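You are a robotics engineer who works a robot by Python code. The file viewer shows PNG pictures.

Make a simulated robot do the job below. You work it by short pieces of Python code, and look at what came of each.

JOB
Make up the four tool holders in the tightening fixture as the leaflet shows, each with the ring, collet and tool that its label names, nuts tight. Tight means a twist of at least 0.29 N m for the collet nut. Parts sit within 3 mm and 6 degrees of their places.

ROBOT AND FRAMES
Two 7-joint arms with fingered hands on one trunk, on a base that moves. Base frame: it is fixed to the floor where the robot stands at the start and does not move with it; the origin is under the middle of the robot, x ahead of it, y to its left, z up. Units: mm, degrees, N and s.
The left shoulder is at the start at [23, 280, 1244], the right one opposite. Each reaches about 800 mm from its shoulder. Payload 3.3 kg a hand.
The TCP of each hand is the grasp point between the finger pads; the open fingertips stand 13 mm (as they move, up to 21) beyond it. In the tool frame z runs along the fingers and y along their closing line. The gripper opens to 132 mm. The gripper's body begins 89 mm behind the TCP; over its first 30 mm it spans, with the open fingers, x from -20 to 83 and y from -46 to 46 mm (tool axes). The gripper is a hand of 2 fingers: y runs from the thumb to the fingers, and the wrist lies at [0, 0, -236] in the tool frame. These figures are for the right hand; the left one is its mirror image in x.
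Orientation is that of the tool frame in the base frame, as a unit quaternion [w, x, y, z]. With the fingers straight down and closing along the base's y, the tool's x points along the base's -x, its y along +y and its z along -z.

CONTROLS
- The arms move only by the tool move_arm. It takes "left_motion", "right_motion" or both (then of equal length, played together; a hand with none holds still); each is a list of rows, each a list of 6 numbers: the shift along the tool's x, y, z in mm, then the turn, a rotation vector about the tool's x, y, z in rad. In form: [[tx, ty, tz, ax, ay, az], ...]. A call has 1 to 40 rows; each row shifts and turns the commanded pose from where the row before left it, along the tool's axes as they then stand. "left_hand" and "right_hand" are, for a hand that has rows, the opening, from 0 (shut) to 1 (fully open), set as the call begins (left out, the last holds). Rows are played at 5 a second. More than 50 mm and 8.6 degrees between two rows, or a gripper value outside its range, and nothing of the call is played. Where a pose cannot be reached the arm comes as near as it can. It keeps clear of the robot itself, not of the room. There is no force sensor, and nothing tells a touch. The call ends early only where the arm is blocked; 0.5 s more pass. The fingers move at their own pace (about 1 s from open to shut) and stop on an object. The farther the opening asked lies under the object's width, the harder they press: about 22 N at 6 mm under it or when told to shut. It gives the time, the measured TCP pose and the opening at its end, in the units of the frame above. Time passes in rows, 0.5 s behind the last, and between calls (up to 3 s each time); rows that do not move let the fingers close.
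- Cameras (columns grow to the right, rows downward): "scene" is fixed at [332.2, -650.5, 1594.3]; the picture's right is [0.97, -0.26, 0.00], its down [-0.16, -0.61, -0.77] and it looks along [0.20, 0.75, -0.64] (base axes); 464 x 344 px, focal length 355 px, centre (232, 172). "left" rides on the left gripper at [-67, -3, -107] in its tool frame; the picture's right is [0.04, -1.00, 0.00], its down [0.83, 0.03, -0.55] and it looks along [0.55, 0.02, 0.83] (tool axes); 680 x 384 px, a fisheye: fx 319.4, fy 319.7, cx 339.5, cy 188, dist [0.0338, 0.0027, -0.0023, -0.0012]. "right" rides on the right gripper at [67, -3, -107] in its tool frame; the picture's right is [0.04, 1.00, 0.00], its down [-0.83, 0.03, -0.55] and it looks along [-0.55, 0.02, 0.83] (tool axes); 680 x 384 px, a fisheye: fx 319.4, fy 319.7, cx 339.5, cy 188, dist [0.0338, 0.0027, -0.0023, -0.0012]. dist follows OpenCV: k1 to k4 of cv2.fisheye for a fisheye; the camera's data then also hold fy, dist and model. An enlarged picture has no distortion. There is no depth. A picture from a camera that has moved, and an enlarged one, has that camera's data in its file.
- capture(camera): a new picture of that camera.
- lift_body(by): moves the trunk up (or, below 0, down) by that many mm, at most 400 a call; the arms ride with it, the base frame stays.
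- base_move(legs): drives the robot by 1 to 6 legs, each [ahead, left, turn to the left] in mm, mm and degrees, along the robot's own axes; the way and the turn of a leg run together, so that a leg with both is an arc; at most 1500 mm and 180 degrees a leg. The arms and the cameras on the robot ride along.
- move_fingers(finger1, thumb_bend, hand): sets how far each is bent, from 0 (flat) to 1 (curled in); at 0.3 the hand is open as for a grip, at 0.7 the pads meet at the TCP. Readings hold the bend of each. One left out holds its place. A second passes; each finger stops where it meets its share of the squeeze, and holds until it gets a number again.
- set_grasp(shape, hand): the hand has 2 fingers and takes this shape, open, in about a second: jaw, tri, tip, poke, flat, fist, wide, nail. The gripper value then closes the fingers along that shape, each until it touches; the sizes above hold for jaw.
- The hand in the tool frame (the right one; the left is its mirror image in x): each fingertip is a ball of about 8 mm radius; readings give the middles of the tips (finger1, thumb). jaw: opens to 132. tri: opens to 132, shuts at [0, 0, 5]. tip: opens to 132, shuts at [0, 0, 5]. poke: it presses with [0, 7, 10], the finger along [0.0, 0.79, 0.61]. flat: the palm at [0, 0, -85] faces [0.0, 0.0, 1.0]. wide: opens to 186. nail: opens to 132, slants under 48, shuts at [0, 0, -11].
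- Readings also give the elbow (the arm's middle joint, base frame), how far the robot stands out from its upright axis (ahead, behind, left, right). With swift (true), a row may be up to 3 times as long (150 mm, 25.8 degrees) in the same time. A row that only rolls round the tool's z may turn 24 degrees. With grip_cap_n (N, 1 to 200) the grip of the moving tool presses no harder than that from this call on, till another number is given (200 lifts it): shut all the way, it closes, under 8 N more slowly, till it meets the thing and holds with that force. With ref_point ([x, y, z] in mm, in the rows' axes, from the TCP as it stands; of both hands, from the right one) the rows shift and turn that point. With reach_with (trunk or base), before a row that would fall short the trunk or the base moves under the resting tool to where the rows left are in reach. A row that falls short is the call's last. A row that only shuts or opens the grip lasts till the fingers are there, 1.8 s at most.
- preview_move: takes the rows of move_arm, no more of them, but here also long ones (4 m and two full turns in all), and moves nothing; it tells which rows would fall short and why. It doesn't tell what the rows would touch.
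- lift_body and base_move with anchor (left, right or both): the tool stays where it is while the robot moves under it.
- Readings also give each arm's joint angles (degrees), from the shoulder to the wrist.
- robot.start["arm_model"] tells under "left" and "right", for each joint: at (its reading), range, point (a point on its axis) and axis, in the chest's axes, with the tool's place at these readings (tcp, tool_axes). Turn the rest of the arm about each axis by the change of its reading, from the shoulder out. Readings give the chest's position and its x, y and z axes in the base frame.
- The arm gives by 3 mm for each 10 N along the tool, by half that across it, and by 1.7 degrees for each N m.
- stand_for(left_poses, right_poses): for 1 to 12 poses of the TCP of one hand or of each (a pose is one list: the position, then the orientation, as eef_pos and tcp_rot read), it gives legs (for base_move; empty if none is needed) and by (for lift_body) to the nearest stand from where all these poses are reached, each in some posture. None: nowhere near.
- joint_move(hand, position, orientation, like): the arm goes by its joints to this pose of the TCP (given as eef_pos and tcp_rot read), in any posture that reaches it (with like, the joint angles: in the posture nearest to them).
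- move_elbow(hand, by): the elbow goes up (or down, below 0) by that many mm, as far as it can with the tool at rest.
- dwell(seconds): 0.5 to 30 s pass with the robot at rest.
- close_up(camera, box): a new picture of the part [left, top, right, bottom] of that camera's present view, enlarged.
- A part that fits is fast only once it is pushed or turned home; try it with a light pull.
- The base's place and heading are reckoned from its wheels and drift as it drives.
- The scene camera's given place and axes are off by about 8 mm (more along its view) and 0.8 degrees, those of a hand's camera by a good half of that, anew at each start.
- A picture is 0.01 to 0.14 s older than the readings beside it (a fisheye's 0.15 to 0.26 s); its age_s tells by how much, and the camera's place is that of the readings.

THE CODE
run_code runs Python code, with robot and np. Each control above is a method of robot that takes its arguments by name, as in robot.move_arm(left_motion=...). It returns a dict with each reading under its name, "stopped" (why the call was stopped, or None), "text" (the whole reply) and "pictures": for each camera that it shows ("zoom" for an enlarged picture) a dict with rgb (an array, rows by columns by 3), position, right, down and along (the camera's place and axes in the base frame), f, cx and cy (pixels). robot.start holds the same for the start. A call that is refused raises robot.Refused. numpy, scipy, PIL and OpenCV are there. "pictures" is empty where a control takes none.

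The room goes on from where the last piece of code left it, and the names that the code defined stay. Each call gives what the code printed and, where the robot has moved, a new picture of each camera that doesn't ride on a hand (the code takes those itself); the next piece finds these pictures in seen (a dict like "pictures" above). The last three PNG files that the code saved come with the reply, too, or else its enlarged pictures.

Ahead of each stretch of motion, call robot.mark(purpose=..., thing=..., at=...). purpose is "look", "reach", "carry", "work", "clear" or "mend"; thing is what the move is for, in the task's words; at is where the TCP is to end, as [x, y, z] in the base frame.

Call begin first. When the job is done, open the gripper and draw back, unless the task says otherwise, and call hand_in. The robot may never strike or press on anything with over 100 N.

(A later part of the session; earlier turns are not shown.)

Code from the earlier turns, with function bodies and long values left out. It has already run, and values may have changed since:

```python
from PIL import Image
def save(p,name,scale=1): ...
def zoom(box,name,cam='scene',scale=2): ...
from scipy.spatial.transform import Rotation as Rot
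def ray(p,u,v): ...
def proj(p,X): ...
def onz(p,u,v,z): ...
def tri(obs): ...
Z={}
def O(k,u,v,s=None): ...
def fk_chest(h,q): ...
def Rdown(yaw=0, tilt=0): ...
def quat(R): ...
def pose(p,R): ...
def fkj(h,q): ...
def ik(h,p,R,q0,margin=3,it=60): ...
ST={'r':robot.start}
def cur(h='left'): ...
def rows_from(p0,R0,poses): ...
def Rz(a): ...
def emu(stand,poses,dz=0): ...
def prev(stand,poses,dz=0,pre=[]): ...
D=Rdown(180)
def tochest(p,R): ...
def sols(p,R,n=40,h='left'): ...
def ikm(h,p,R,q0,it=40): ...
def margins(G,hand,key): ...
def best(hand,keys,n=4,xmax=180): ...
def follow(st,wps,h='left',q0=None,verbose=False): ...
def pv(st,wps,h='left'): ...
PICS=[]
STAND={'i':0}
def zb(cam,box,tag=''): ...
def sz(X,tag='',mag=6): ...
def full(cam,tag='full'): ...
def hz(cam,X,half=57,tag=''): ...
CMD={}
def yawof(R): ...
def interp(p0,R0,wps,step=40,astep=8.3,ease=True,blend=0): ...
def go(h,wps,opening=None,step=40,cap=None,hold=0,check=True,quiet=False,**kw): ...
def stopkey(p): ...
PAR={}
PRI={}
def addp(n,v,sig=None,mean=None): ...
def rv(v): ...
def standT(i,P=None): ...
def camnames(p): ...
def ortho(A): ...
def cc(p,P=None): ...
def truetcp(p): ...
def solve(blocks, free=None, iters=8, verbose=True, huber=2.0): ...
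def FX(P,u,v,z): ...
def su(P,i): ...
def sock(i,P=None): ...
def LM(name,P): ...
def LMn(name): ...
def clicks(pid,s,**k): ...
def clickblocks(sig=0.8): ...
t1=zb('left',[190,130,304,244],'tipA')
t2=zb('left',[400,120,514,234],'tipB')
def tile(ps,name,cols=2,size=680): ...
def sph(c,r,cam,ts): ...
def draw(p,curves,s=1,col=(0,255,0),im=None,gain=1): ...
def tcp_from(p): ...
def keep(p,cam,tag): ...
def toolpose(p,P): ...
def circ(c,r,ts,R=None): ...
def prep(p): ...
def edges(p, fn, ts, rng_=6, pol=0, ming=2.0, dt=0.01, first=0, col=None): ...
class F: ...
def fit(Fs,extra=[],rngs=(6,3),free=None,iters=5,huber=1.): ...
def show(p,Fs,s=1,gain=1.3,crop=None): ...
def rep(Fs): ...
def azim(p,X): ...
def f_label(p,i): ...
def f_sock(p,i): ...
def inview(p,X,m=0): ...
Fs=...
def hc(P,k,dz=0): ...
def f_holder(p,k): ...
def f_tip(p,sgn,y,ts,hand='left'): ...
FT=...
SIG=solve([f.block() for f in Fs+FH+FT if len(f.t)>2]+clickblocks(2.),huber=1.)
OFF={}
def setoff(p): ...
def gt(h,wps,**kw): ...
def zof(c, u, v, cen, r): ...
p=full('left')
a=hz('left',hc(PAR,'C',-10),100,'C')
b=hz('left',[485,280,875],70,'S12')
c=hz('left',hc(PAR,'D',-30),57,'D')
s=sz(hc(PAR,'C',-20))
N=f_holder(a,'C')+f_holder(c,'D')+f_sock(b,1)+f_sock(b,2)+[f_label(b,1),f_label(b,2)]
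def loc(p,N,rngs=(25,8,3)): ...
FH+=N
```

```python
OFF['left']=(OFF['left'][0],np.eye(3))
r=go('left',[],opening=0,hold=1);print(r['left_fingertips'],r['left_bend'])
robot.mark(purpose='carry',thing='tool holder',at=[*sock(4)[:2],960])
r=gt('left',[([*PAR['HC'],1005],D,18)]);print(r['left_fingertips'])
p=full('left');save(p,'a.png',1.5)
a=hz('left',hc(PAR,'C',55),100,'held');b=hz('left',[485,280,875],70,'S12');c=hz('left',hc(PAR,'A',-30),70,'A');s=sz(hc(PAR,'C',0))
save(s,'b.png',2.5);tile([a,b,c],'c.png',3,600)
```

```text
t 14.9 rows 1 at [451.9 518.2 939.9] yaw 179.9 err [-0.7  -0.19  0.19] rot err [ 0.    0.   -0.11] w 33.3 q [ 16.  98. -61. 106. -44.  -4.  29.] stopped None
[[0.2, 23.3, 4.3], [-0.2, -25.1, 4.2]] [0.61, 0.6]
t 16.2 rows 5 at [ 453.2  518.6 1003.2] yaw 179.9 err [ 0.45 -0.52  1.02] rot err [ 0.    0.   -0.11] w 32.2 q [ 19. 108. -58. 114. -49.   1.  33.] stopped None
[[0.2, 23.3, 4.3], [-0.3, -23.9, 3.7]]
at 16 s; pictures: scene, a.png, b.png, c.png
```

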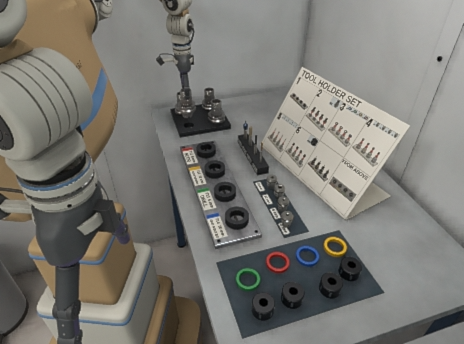

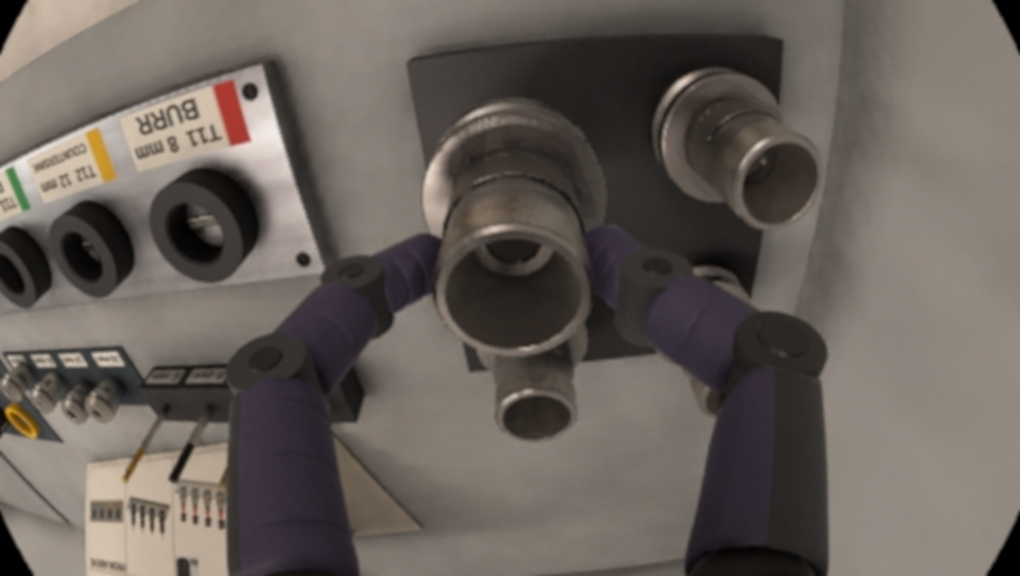

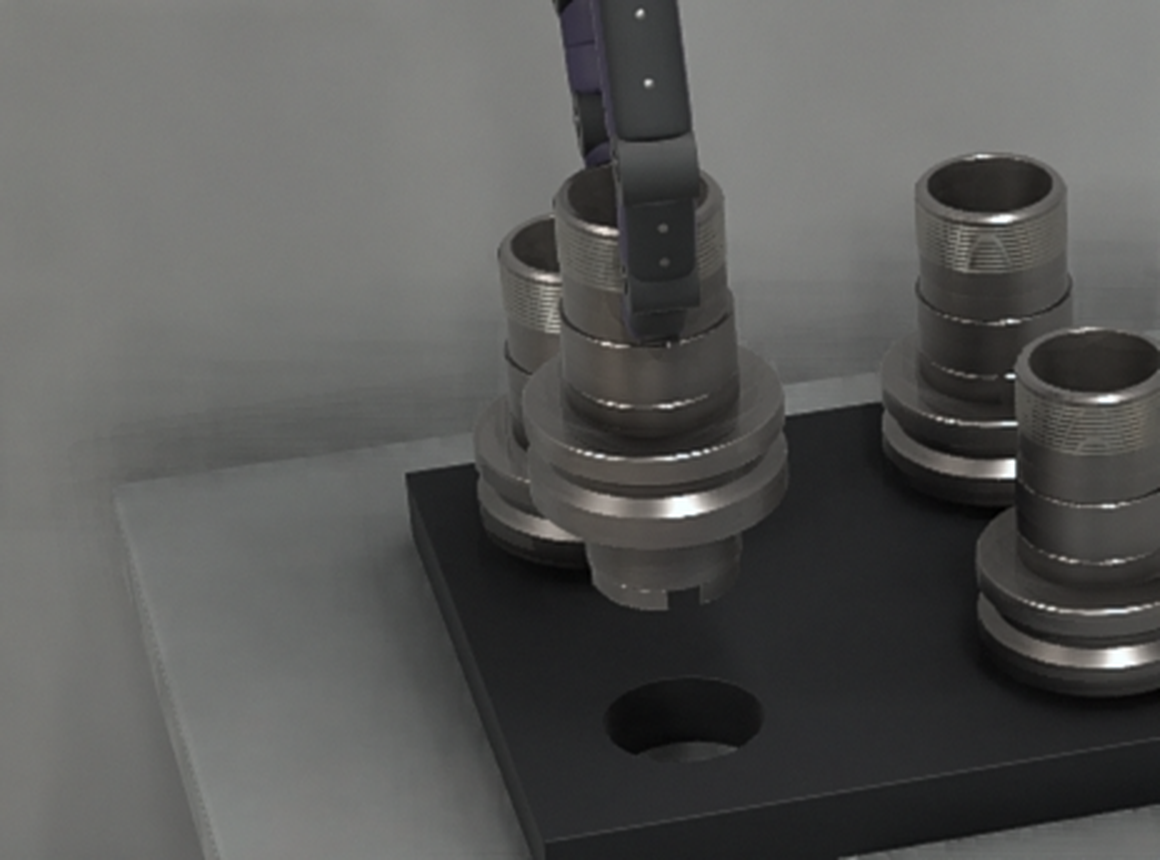

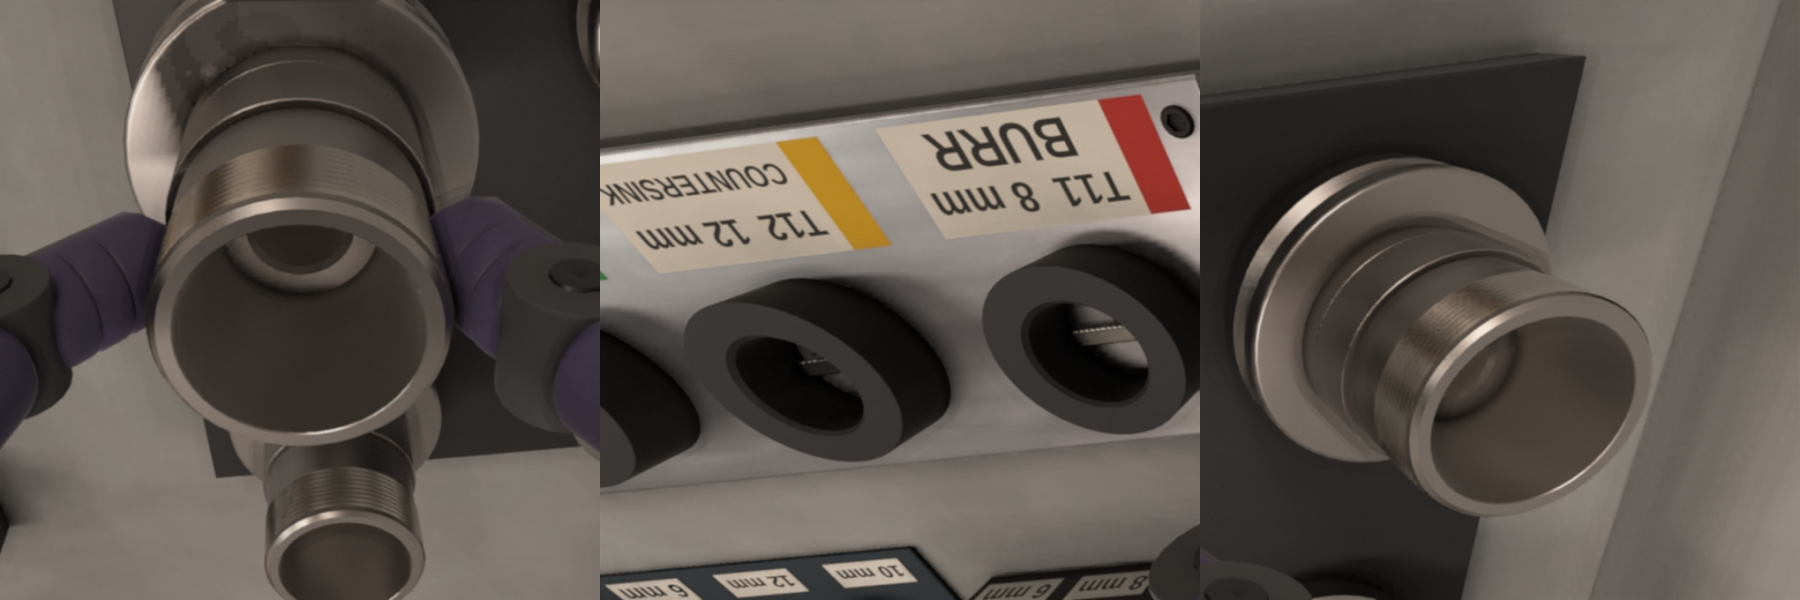

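```python
N=f_holder(c,'A')+f_sock(b,1)+f_sock(b,2)+[f_label(b,1),f_label(b,2)]
loc(a,N);rep(N);setoff(a);FH+=N
FLIP=np.diag([1,-1,-1.])
def heldpose(P,name,ph):
    t,R=toolpose(ph,P);g=P[name];return t+R@g[:3],R@rv([g[3],g[4],0])@FLIP   # part frame: z up, origin at top centre
def hcirc(name,ph,r,dz):
    def fn(P,c,ts):
        o,R=heldpose(P,name,ph);rr=r(P) if callable(r) else r;zz=dz(P) if callable(dz) else dz
        ts=np.radians(ts);X=np.c_[rr*np.cos(ts),rr*np.sin(ts),0*ts]@Rz(-np.degrees(np.arctan2(R[1,0],R[0,0]))).T
        return o+(X+[0,0,zz])@R.T
    return fn
def hside(name,ph,r,sgn):
    def fn(P,c,ts):
        o,R=heldpose(P,name,ph);rr=r(P) if callable(r) else r
        d=R.T@(c['position']-o);L=np.hypot(d[0],d[1]);a=np.arctan2(d[1],d[0])+sgn*np.arccos(rr/L)
        return o+np.c_[rr*np.cos(a)+0*ts,rr*np.sin(a)+0*ts,ts]@R.T
    return fn
def hn(name,ph):return [name,stopkey(ph),'stand%d'%ph['stand']]
def f_heldholder(name,ph,ps=None):
    o,_=heldpose(PAR,name,ph);az=azim(ph,o)
    L=[F(ph,hn(name,ph),hcirc(name,ph,16.37,0),np.arange(0,360,10),'rim',ming=2),
       F(ph,hn(name,ph),hcirc(name,ph,31.45,-53.6),az+np.r_[np.linspace(-112,-88,6),np.linspace(88,112,6)],'fl',ming=3)]
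    if ps is not None:
        az=azim(ps,o)
        L+=[F(ps,hn(name,ph),hside(name,ph,31.45,s),np.r_[np.linspace(-55,-58,3),np.linspace(-71,-76,4)],'side',ming=2) for s in(1,-1)]
        L+=[F(ps,hn(name,ph),hcirc(name,ph,31.45,-77.6),az+np.linspace(-75,75,14),'flb',ming=1.5)]
    return L
addp('gC',[0,0,-12,0,0],[3,3,3,3,3])
G=f_heldholder('gC',a);fit(G,rngs=(25,8,3),free=lambda n:n=='gC');print(PAR['gC']);rep(G)
o,R=heldpose(PAR,'gC',a);print(o,R[:,2])
az=azim(s,o)
im=draw(s,[hcirc('gC',a,r,dz)(PAR,None,az+np.arange(-90,91,10.)) for r,dz in((20,-1),(31.45,-53.6),(31.45,-77.6),(18.5,-98),(17.5,-102))],4,gain=1.5)
Image.fromarray(im[200:1100,700:1500]).save('a.png');Image.fromarray(show(a,G)).save('b.png')
```

```text
56 rimA n30/30 med 0.10 mad 0.55 | 56 flA n11/12 med -0.08 mad 0.08 | 55 st1 n20/20 med 0.06 mad 0.06 | 55 sb1 n6/16 med -0.01 mad 0.31 | 55 st2 n15/20 med 0.03 mad 0.11 | 55 sb2 n16/16 med 0.06 mad 0.35 | 55 lab1 n29/32 med -0.11 mad 0.13 | 55 lab2 n26/32 med -0.02 mad 0.09 | 
true [450.79 519.03 997.55] yaw -179.90 tilt [0.   0.05] off [-1.96 -0.09 -4.62] [ 0.05 -0.    0.1 ] stopcorr [-2.51  1.94 -4.37  0.14  0.1  -0.04]
[ -4.44  -0.07 -17.73  -0.53  -1.04]
54 rim n27/36 med 0.26 mad 1.40 | 54 fl n5/12 med -0.12 mad 0.52 | 
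[ 446.35  519.07 1015.28] [0.02 0.01 1.  ]
at 16 s; pictures: a.png, b.png
```

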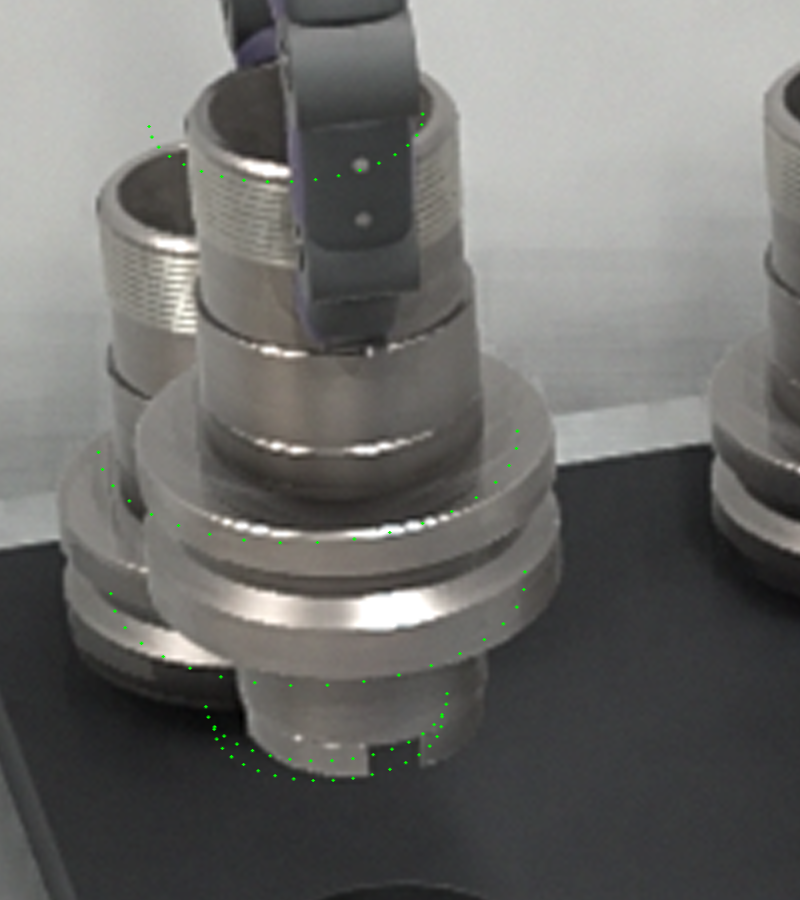

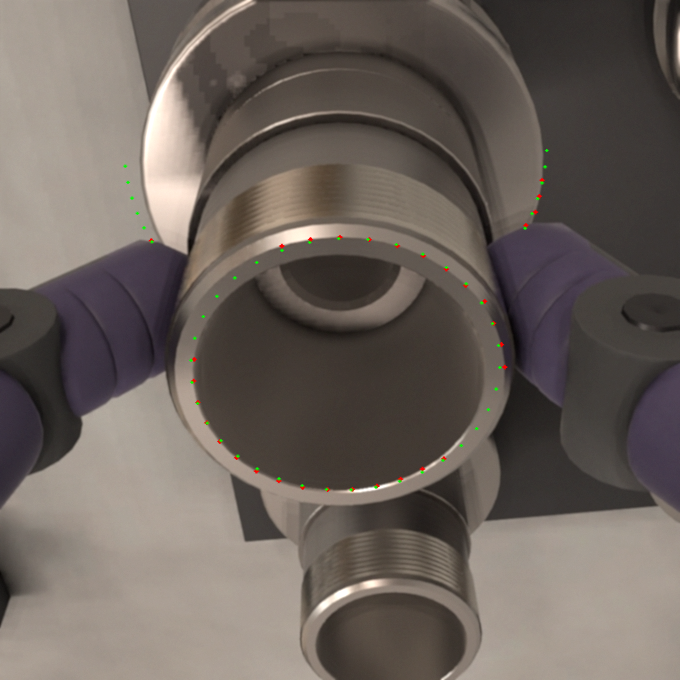

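```python
print([(q['id'],q['age_s']) for q in (a,b,c,s)])
def settle():
    ST['r']=robot.dwell(seconds=0.5)
SN={'n':0}
def stopkey(p): return p.get('stop') or 'stop_%s_%d_%s'%(p['cam'],p['stand'],'_'.join('%.1f'%x for x in p['position']))
def keep(p,cam,tag):
    p=dict(p);p['cam']=cam;p['stand']=STAND['i'];p['tag']=tag
    if cam!='scene':
        p['read']=cur(cam);p['tcp']=tcp_from(p);p['tips']=np.array(ST['r'][cam+'_fingertips']);p['cmd']=CMD.get(cam)
        p['stop']='stop_%s_t%.1f_%s'%(cam,ST['r']['time_s'],'_'.join('%.1f'%x for x in p['position']))
    PICS.append(p);p['id']=len(PICS)-1;return p
settle();print(ST['r']['time_s'],cur('left')[0])
p=full('left')
a=hz('left',hc(PAR,'C',55),100,'held');b=hz('left',[485,280,875],70,'S12');c=hz('left',hc(PAR,'A',-30),70,'A');s=sz(hc(PAR,'C',0))
print([(q['id'],q['age_s'],q['position']) for q in (a,b,c,s)])
N=f_holder(c,'A')+f_sock(b,1)+f_sock(b,2)+[f_label(b,1),f_label(b,2)]
loc(a,N);rep(N);setoff(a)
```

```text
[(54, 0.223), (55, 0.223), (56, 0.223), (57, 0.026)]
16.7 [ 452.8  518.9 1003. ]
[(59, 0.234, array([ 386.3,  521.5, 1107.6])), (60, 0.234, array([ 386.3,  521.5, 1107.6])), (61, 0.234, array([ 386.3,  521.5, 1107.6])), (62, 0.038, array([ 332.2, -650.5, 1594.3]))]
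61 rimA n30/30 med 0.02 mad 0.56 | 61 flA n11/12 med -0.13 mad 0.14 | 60 st1 n20/20 med -0.02 mad 0.05 | 60 sb1 n6/16 med -0.05 mad 0.19 | 60 st2 n15/20 med 0.00 mad 0.09 | 60 sb2 n16/16 med 0.09 mad 0.34 | 60 lab1 n29/32 med -0.11 mad 0.11 | 60 lab2 n30/32 med -0.01 mad 0.06 | 
true [ 451.43  518.62 1002.78] yaw -179.94 tilt [-0.07 -0.04] off [-1.32 -0.5   0.6 ] [-0.04  0.07  0.07] stopcorr [-1.47  0.27  1.68  0.05  0.06 -0.04]
at 17 s; pictures: scene, 122_zoom.png, 123_zoom.png, 124_zoom.png
```

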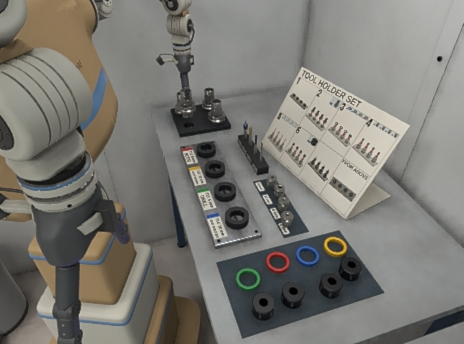

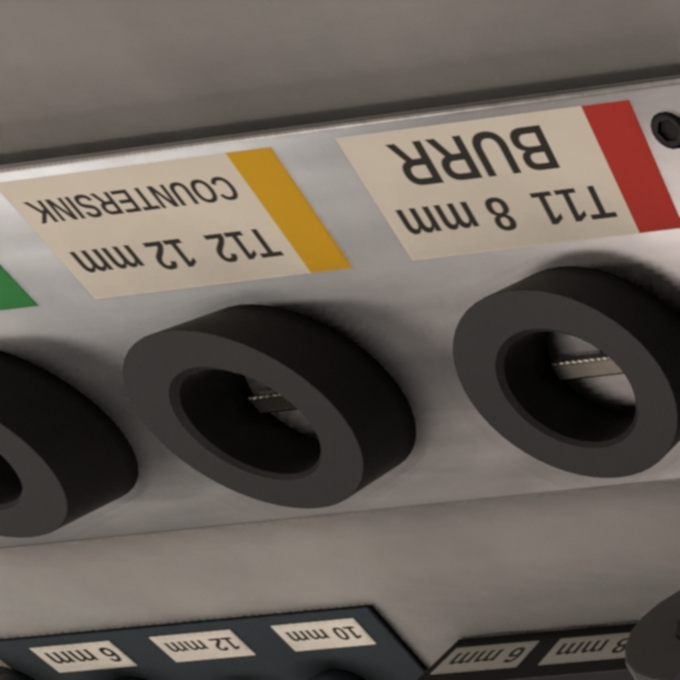

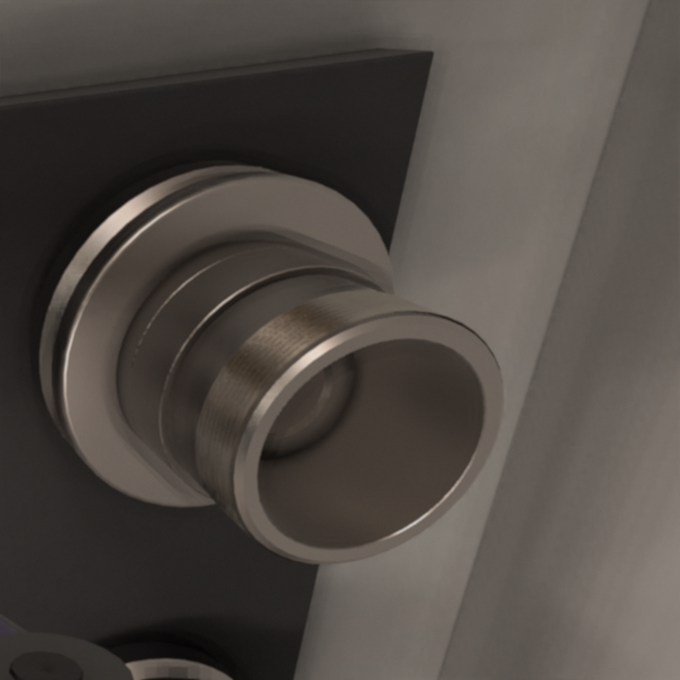

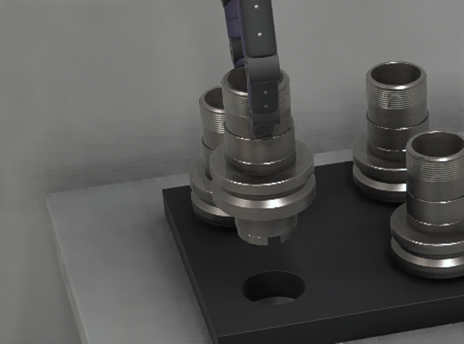

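```python
for n in PAR:
    if n.startswith('stop_left_1_') or n.startswith('stop_right_1_'):PRI[n][1][:]=[3,3,3,.25,.25,.25]
FH+=N
def f_heldholder(name,ph,ps=None):
    o,_=heldpose(PAR,name,ph);az=azim(ph,o)
    L=[F(ph,hn(name,ph),hcirc(name,ph,16.4,0),np.r_[az+np.linspace(50,310,27)],'rim',ming=2,pol=-1),
       F(ph,hn(name,ph),hcirc(name,ph,31.45,-53.6),az+np.r_[np.linspace(-104,-84,6),np.linspace(84,104,6)],'fl',ming=3)]
    if ps is not None:
        az=azim(ps,o)
        L+=[F(ps,hn(name,ph),hside(name,ph,31.45,s),np.r_[np.linspace(-55,-58,3),np.linspace(-71,-76,4)],'side',ming=2,sig=.5) for s in(1,-1)]
        L+=[F(ps,hn(name,ph),hside(name,ph,20,s),np.linspace(-4,-13,5),'nose',ming=2,sig=.5) for s in(1,-1)]
    return L
addp('gC',[0,0,-13,0,0],[3,3,3,3,3])
G=f_heldholder('gC',a);fit(G,rngs=(12,6,3),free=lambda n:n=='gC');print(PAR['gC']);rep(G)
G=f_heldholder('gC',a,s);SG=fit(G,rngs=(4,3),free=lambda n:n=='gC');print(PAR['gC'],SG);rep(G)
o,R=heldpose(PAR,'gC',a);print(o,R[:,2])
az=azim(s,o)
im=draw(s,[hcirc('gC',a,r,dz)(PAR,None,az+np.arange(-90,91,10.)) for r,dz in((20,-1),(31.45,-53.6),(31.45,-77.6),(18.5,-98),(17.5,-102))],4,gain=1.5)
Image.fromarray(im[200:1100,700:1500]).save('a.png');Image.fromarray(show(a,G)).save('b.png')
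```

```text
[  0.81   0.92 -12.03   1.21  -1.92]
59 rim n26/27 med 0.22 mad 0.46 | 59 fl n12/12 med -1.18 mad 1.18 | 
[  0.1    0.77 -12.53   0.75  -0.54] {'gC': array([0.1 , 0.04, 0.11, 0.08, 0.14])}
59 rim n27/27 med -0.17 mad 0.61 | 59 fl n10/12 med -0.16 mad 0.16 | 62 side n7/7 med 0.21 mad 0.26 | 62 side n6/7 med -0.34 mad 0.82 | 62 nose n5/5 med -0.38 mad 0.38 | 62 nose n5/5 med -0.13 mad 0.24 | 
[ 451.54  517.86 1015.31] [ 0.01 -0.01  1.  ]
at 17 s; pictures: a.png, b.png
```

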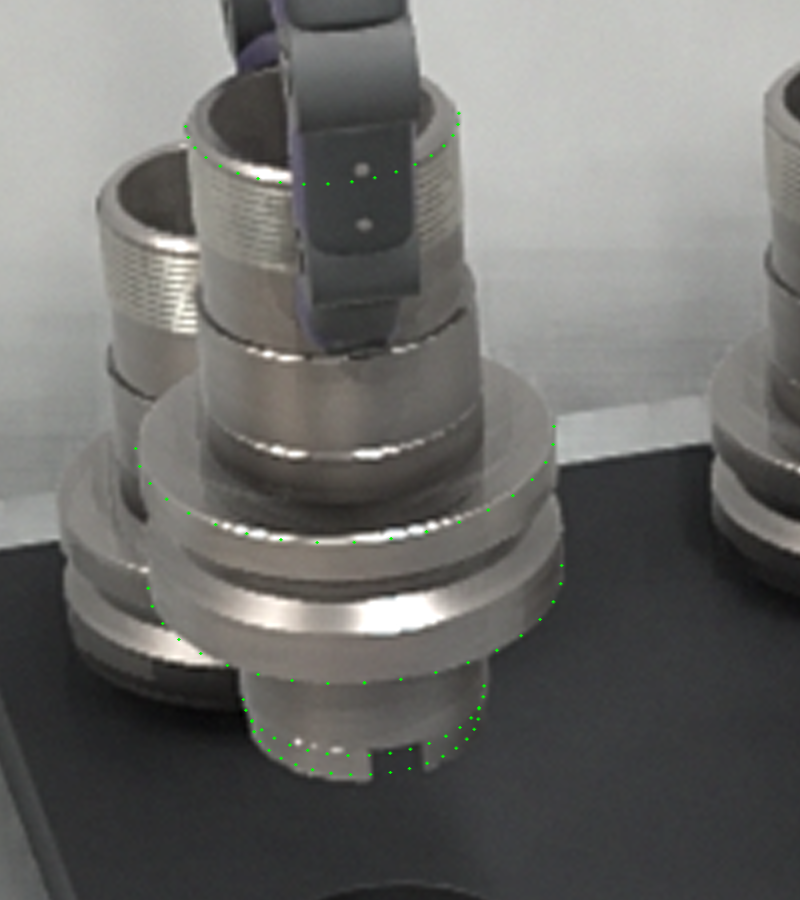

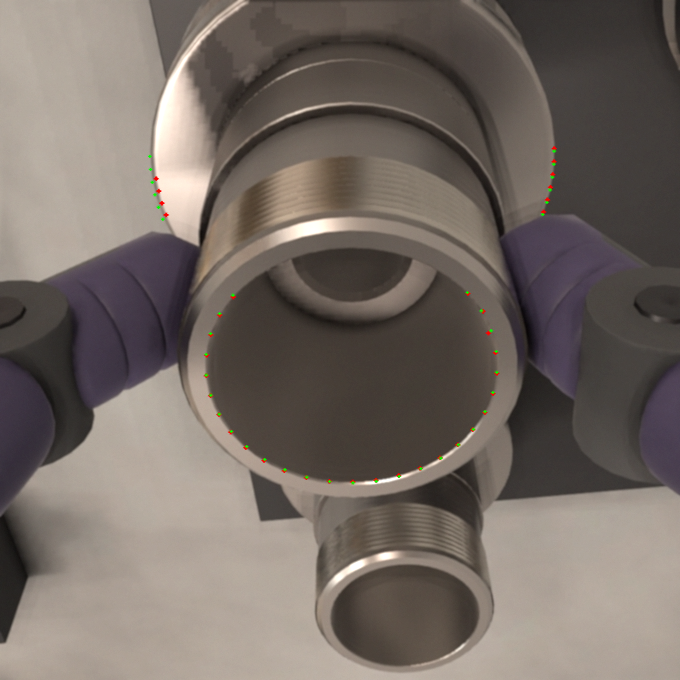

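```python
def cylpt(c,u,v,o,R,r):
    d=R.T@ray(c,u,v);q=R.T@(c['position']-o);A=d[:2]@d[:2];b=q[:2]@d[:2];D_=b*b-A*(q[:2]@q[:2]-r*r)
    X=q+d*(-b-np.sqrt(D_))/A;W=R@X;return np.degrees(np.arctan2(W[1],W[0])),X[2]
def px(u,v,ox,oy,s):return (u+ox+.5)/s-.5,(v+oy+.5)/s-.5
for u,v in((371,765),(423,758),(397,746)):print(cylpt(cc(s),*px(u,v,700,200,4),o,R,18))
q=PICS[27];cq=cc(q)
for u,v in((581,738),(601,733),(608,827),(627,821)):
    X=onz(cq,*px(u,v,0,0,1.5),872);print('key',Rz(-3.64)@(X-sock(1)))
for u,v in((530,797),(676,795),(537,790),(670,790)):print('bore',np.linalg.norm(onz(cq,*px(u,v,0,0,1.5),889.8)-sock(1)))
print([sock(i) for i in (1,2,3,4)])
```

```text
(np.float64(-99.5733929875908), np.float64(-100.12286591227792))
(np.float64(-71.04228110971947), np.float64(-100.61941057293996))
(np.float64(-85.1703173294634), np.float64(-97.363269687517))
key [ -2.66  12.63 -17.82]
key [  3.34  12.42 -17.82]
key [ -3.32 -16.53 -17.82]
key [  2.7  -16.3  -17.82]
bore 20.51074746275409
bore 21.041110095093302
bore 18.664960721263352
bore 19.47290696361505
[array([483.31, 335.27, 889.82]), array([490.28, 225.5 , 889.82]), array([497.26, 115.73, 889.82]), array([504.23,   5.95, 889.82])]
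at 17 s; pictures: none, as the robot has not moved
```

```python
def placepose(name,top,yaw,level=1.):
    g=PAR[name];R=Rdown(yaw)@rv([g[3]*level,g[4]*level,0]).T
    return np.array(top,float)-R@g[:3],R
HL=103.4
def stop_pics():pass
OFF['left']=(OFF['left'][0],np.eye(3))
YAW=179.
robot.mark(purpose='carry',thing='tool holder',at=[504,6,958])
p1=placepose('gC',[502,40,1015],YAW);p2=placepose('gC',[*sock(4)[:2],889.8+8+HL],YAW)
r=gt('left',[(*p1,45),(*p2,20)],hold=2)
p=full('left');save(p,'a.png',1.5)
t=cur('left')[0]
a=hz('left',t+[0,0,-5],100,'held');b=hz('left',FX(PAR,su(PAR,3),-25,875),100,'S3');c=hz('left',FX(PAR,su(PAR,2),-25,875),70,'S2');d=hz('left',FX(PAR,su(PAR,4),-45,875),100,'S4');s=sz(t+[0,0,-60])
save(s,'b.png',2.5);tile([a,b,c,d],'c.png',2,600)
```

```text
t 21.3 rows 17 at [505.1   5.6 988.3] yaw 179.2 err [-0.48 -1.45  0.24] rot err [-0.05  0.08  0.2 ] w 31.1 q [  90.    6. -110.   83.  -69.    2.   97.] stopped None
at 21 s; pictures: scene, a.png, b.png, c.png
```

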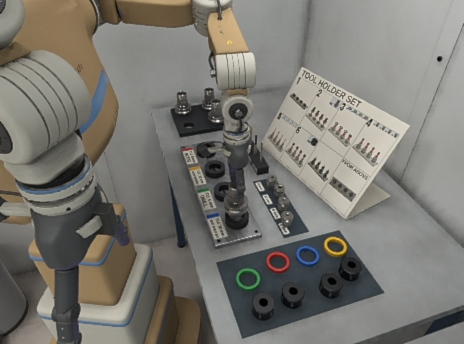

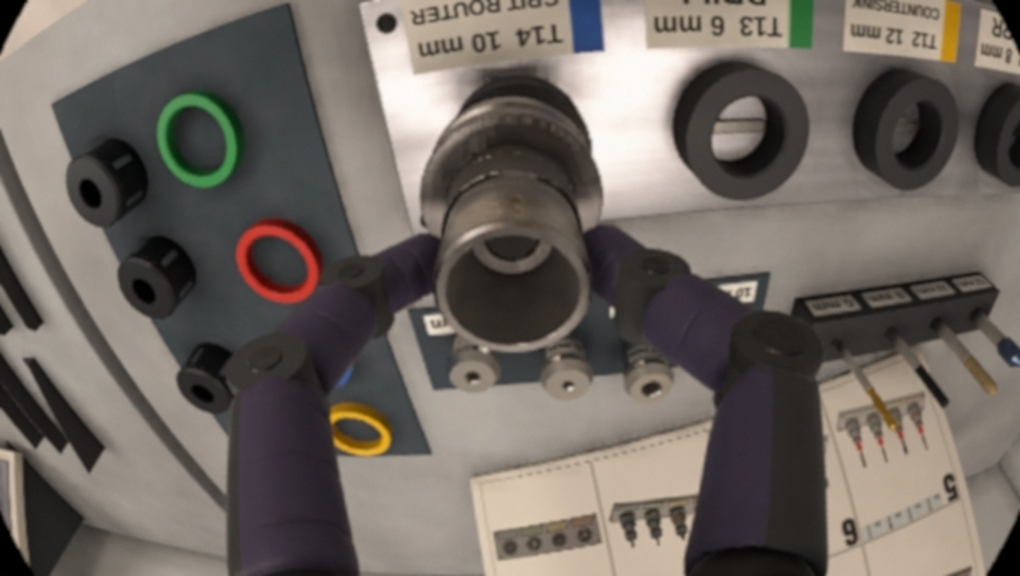

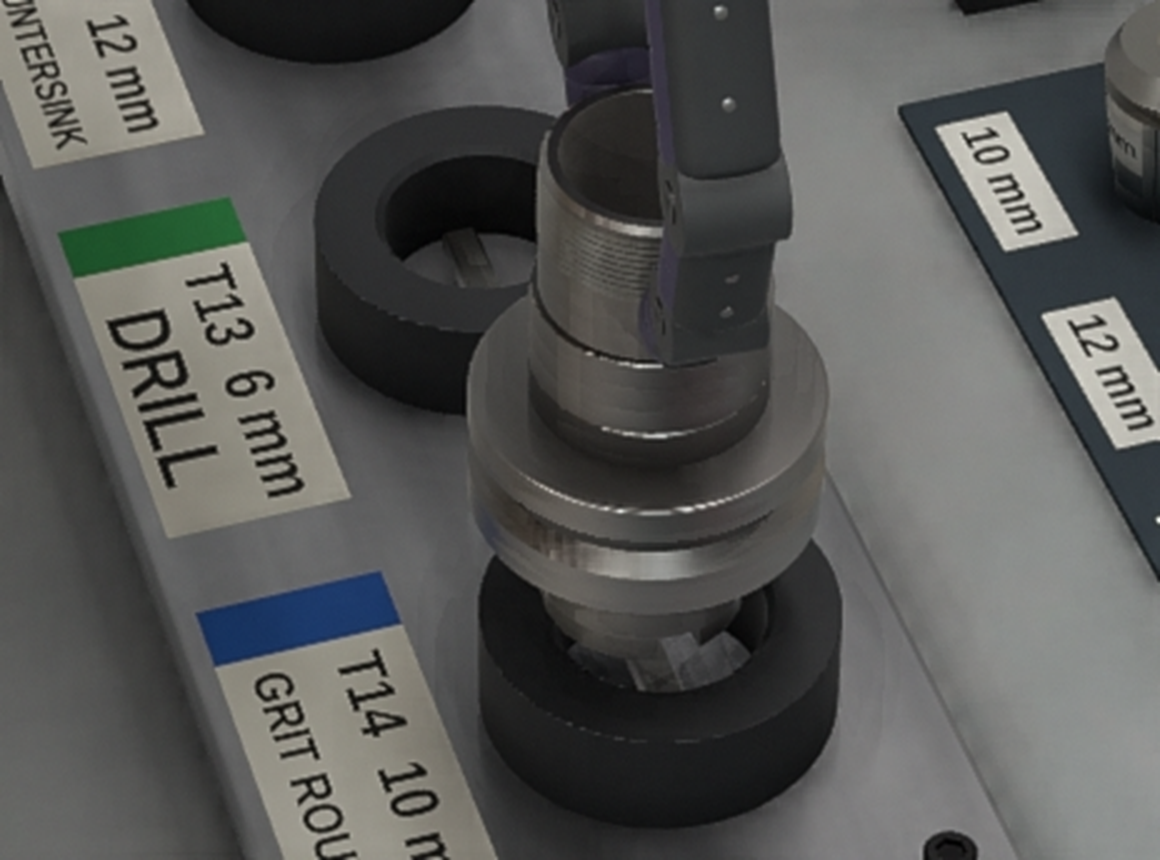

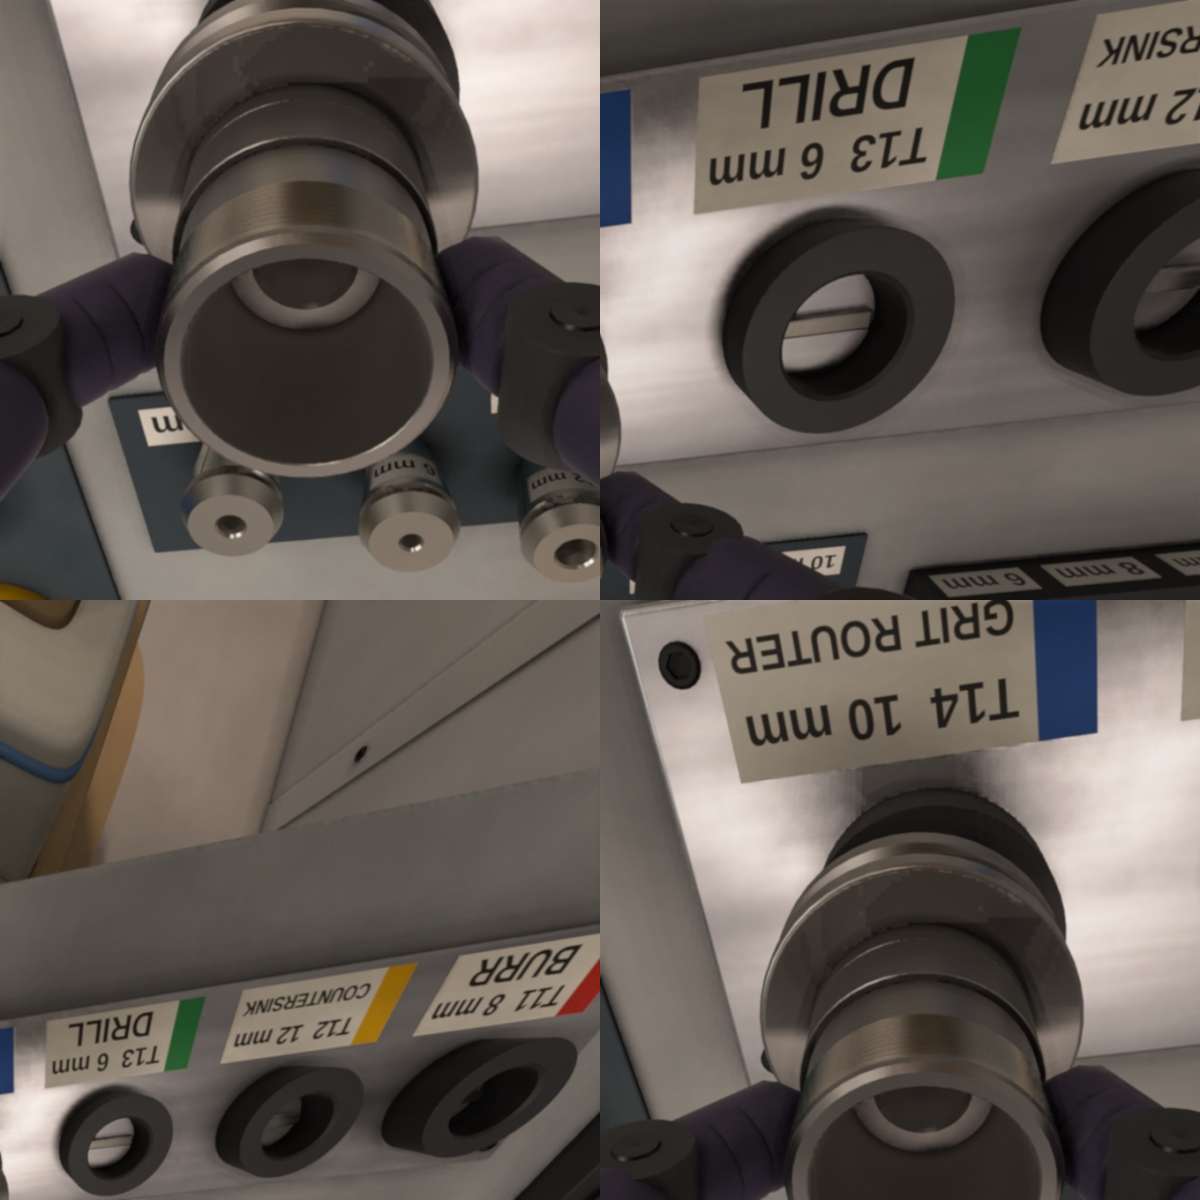

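```python
e1=hz('left',[490,-170,860],65,'green');e2=hz('left',[575,-145,860],57,'red');e3=hz('left',[530,-255,870],70,'nuts');e4=hz('left',[650,20,885],80,'col');e5=hz('left',[645,290,910],80,'tools')
N=f_sock(b,3)+f_sock(c,2)+f_sock(c,1)+[f_label(b,3),f_label(c,2),f_label(d,4)]
loc(a,N);rep(N);setoff(a);FH+=N
def fitheld(name,ph,ps):
    G=f_heldholder(name,ph);fit(G,rngs=(12,6),free=lambda n:n==name)
    G=f_heldholder(name,ph,ps);SG=fit(G,rngs=(5,3),free=lambda n:n==name);rep(G)
    o,R=heldpose(PAR,name,ph);print(name,PAR[name],'top',o,'bottom',o-R[:,2]*HL,'tilt',np.degrees(R[:2,2]));return G,o,R
G,o,R=fitheld('gC',a,s);print(sock(4),ST['r']['left_fingertips'])
az=azim(s,o)
im=draw(s,[hcirc('gC',a,r,dz)(PAR,None,az+np.arange(-90,91,10.)) for r,dz in((20,-1),(31.45,-53.6),(31.45,-77.6),(17.5,-103.4))]+[circ(sock(4),33,np.arange(0,360,10.)),circ(sock(4),20.8,np.arange(0,360,10.))],4,gain=1.5)
Image.fromarray(im[100:1376,600:1500]).save('a.png');Image.fromarray(show(a,G)).save('b.png')
```

```text
65 st3 n20/20 med 0.05 mad 0.10 | 65 sb3 n10/16 med 0.23 mad 0.23 | 66 st2 n18/20 med -0.17 mad 0.17 | 66 sb2 n16/16 med 0.08 mad 0.10 | 66 st1 n19/20 med 0.06 mad 0.10 | 66 sb1 n16/16 med 0.14 mad 0.17 | 65 lab3 n28/32 med 0.10 mad 0.13 | 66 lab2 n32/32 med 0.19 mad 0.19 | 67 lab4 n20/32 med 0.12 mad 0.18 | 
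true [501.33   3.88 990.17] yaw 179.15 tilt [ 0.55 -0.76] off [-4.24 -3.17  2.11] [-0.   -0.02  0.15] stopcorr [-3.12 -1.32  1.1   0.02  0.04 -0.04]
64 rim n27/27 med 0.66 mad 0.66 | 64 fl n11/12 med -0.81 mad 0.81 | 68 side n5/7 med -1.90 mad 1.99 | 68 side n7/7 med -0.24 mad 0.55 | 68 nose n5/5 med 0.18 mad 0.18 | 
gC [  0.07   0.77 -11.01   0.16  -0.75] top [ 501.28    3.26 1001.19] bottom [500.92   2.2  897.8 ] tilt [0.2  0.59]
[504.23   5.95 889.82] [[0.2, 23.3, 4.3], [0.5, -23.7, 5.0]]
at 21 s; pictures: a.png, b.png
```

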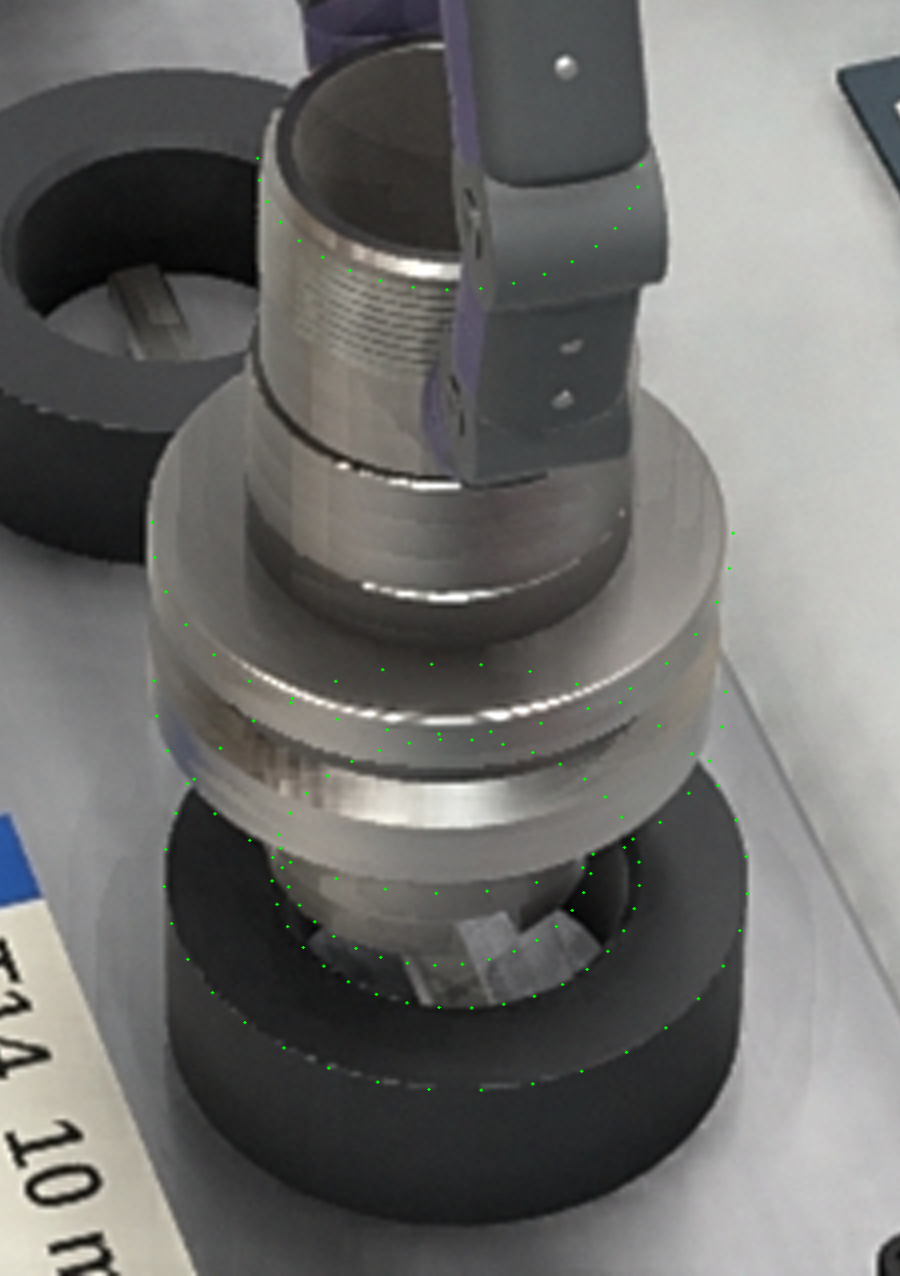

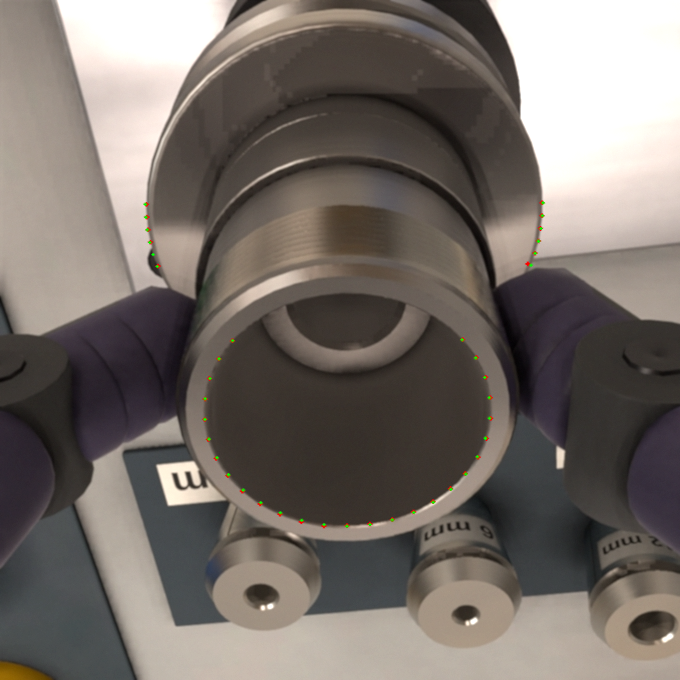

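```python
settle();print(ST['r']['time_s'],cur('left')[0],ST['r']['left_fingertips'],ST['r']['left_width'])
p=full('left');t=cur('left')[0]
a=hz('left',t+[0,0,-5],100,'held');b=hz('left',FX(PAR,su(PAR,3),-25,875),100,'S3');c=hz('left',FX(PAR,su(PAR,2),-25,875),70,'S2');d=hz('left',FX(PAR,su(PAR,4),-45,875),100,'S4');s=sz(t+[0,0,-60])
N=f_sock(b,3)+f_sock(c,2)+f_sock(c,1)+[f_label(b,3),f_label(c,2),f_label(d,4)]
loc(a,N);rep(N);setoff(a);FH+=N
G=f_heldholder('gC',a);fit(G,rngs=(12,6,3),free=lambda n:n=='gC');print(PAR['gC']);rep(G)
o,R=heldpose(PAR,'gC',a);az=azim(s,o)
im=draw(s,[hcirc('gC',a,r,dz)(PAR,None,az+np.arange(-90,91,10.)) for r,dz in((20,-1),(31.45,-53.6),(31.45,-77.6),(17.5,-103.4))]+[circ(sock(4),33,np.arange(0,360,10.)),circ(sock(4),20.8,np.arange(0,360,10.))],4,gain=1.5)
Image.fromarray(im[100:1376,600:1500]).save('a.png');Image.fromarray(show(a,G)).save('b.png')
```

```text
21.8 [504.8   5.4 988.3] [[0.2, 23.3, 4.3], [0.5, -23.7, 5.0]] 31.1
76 st3 n20/20 med 0.06 mad 0.12 | 76 sb3 n10/16 med 0.16 mad 0.16 | 77 st2 n18/20 med -0.18 mad 0.18 | 77 sb2 n16/16 med 0.14 mad 0.18 | 77 st1 n19/20 med 0.10 mad 0.12 | 77 sb1 n16/16 med 0.08 mad 0.12 | 76 lab3 n30/32 med 0.07 mad 0.14 | 77 lab2 n32/32 med 0.19 mad 0.20 | 78 lab4 n20/32 med 0.10 mad 0.29 | 
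true [501.3    5.58 989.65] yaw 179.17 tilt [ 0.53 -0.75] off [-4.28 -1.48  1.59] [ 0.01 -0.01  0.17] stopcorr [-2.9   0.66  0.52  0.    0.03  0.02]
[  0.02   0.76 -11.1    0.24  -1.12]
75 rim n27/27 med 0.38 mad 0.52 | 75 fl n12/12 med -0.73 mad 0.73 |
at 22 s; pictures: scene, a.png, b.png
```

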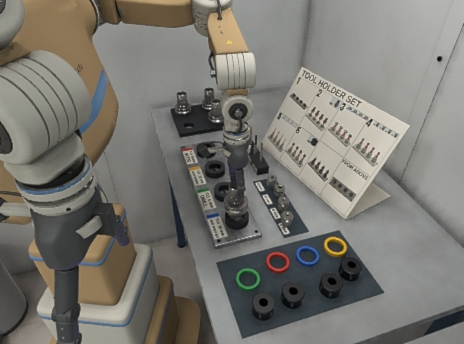

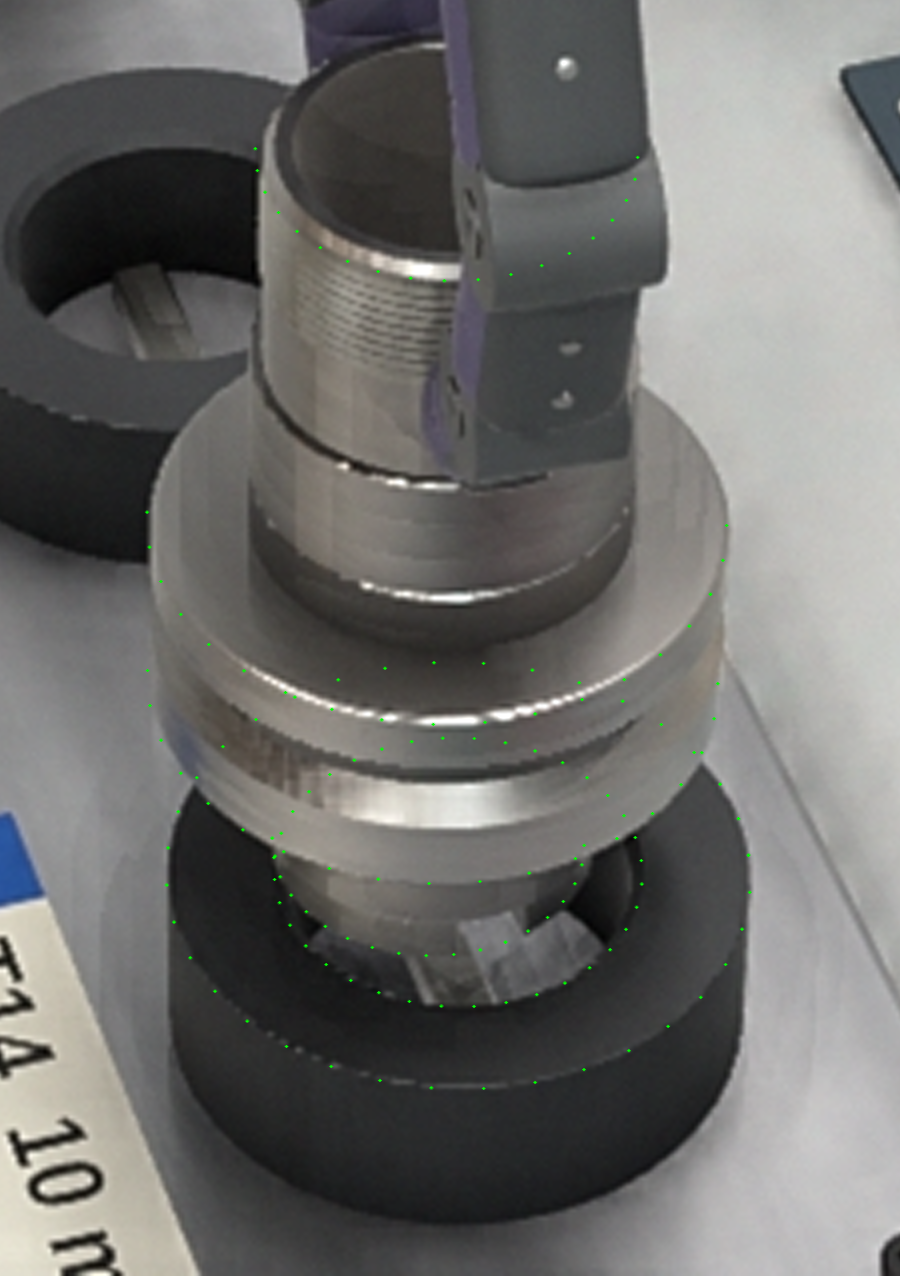

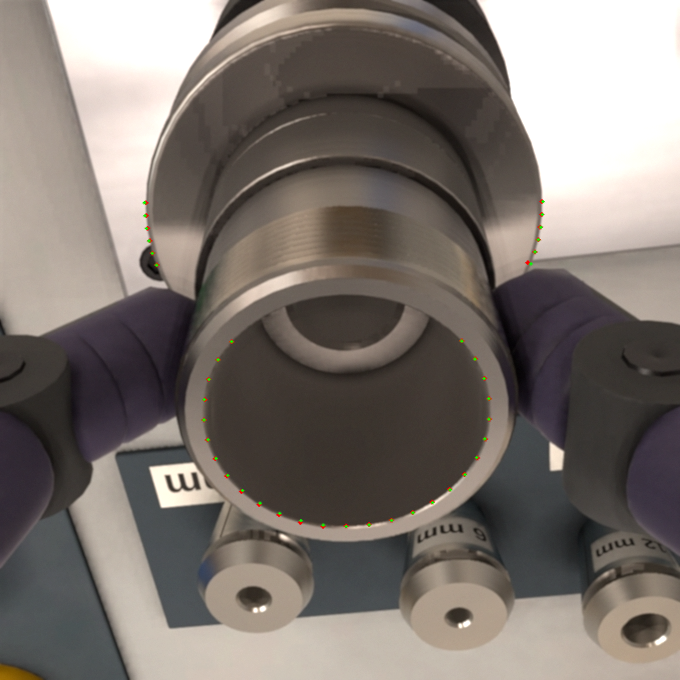

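```python
G,o,R=fitheld('gC',a,s)
bot=o-R[:,2]*HL;dxy=np.r_[sock(4)[:2]-bot[:2],0];print(dxy)
c0,Rc=CMD['left']
dz=867.4-bot[2]
r=go('left',[(c0+dxy+[0,0,-3],Rc,4),(c0+dxy+[0,0,-13],Rc,5),(c0+dxy+[0,0,dz-1.5],Rc,7)],hold=3)
def look4(i,name,j):
    p=full('left');t=cur('left')[0]
    a=hz('left',t+[0,0,-5],100,'held');b=hz('left',FX(PAR,su(PAR,j),-25,875),100,'Sj');d=hz('left',FX(PAR,su(PAR,i),-45,875),100,'Si');s=sz(t+[0,0,-50])
    N=f_sock(b,j)+[f_label(b,j),f_label(d,i)]
    loc(a,N);rep(N);setoff(a)
    G,o,R=fitheld(name,a,s);az=azim(s,o)
    im=draw(s,[hcirc(name,a,r,dz)(PAR,None,az+np.arange(-90,91,10.)) for r,dz in((20,-1),(31.45,-53.6),(31.45,-77.6))],3,gain=1.5)
    tile([im,show(a,G)],'a.png',2,900);return a,s,o,R,N
a,s,o,R,N=look4(4,'gC',3)
```

```text
75 rim n27/27 med 0.79 mad 0.79 | 75 fl n12/12 med -0.40 mad 0.40 | 79 side n7/7 med -0.11 mad 0.18 | 79 side n7/7 med 0.70 mad 0.70 | 79 nose n5/5 med 0.30 mad 0.30 | 
gC [  0.3    0.81 -10.8    0.3   -1.09] top [ 501.49    4.9  1000.46] bottom [500.51   4.12 897.07] tilt [0.55 0.43]
[3.73 1.84 0.  ]
t 24.1 rows 11 at [510.7   7.2 960.2] yaw 178.9 err [ 1.4  -1.69  3.31] rot err [ 0.07  0.07 -0.15] w 31.1 q [  87.    5. -112.   78.  -67.    1.   94.] stopped None
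82 st3 n20/20 med -0.03 mad 0.10 | 82 sb3 n12/16 med 0.16 mad 0.16 | 82 lab3 n28/32 med 0.08 mad 0.11 | 83 lab4 n18/32 med 0.18 mad 0.23 | 
true [506.95   7.05 961.8 ] yaw 179.01 tilt [ 0.46 -0.74] off [-2.35 -1.84  4.91] [0.02 0.06 0.  ] stopcorr [-2.7  -0.36  1.56  0.02  0.03 -0.07]
81 rim n27/27 med 0.74 mad 0.74 | 81 fl n12/12 med -0.45 mad 0.45 | 84 side n6/7 med 0.32 mad 0.62 | 84 side n7/7 med -0.05 mad 0.12 | 84 nose n1/5 med -0.44 mad 0.44 | 84 nose n5/5 med 0.11 mad 0.11 | 
gC [  0.52   0.83 -11.33   0.51  -2.18] top [507.37   6.36 973.14] bottom [504.29   6.01 869.79] tilt [1.7  0.19]
at 24 s; pictures: scene, a.png
```

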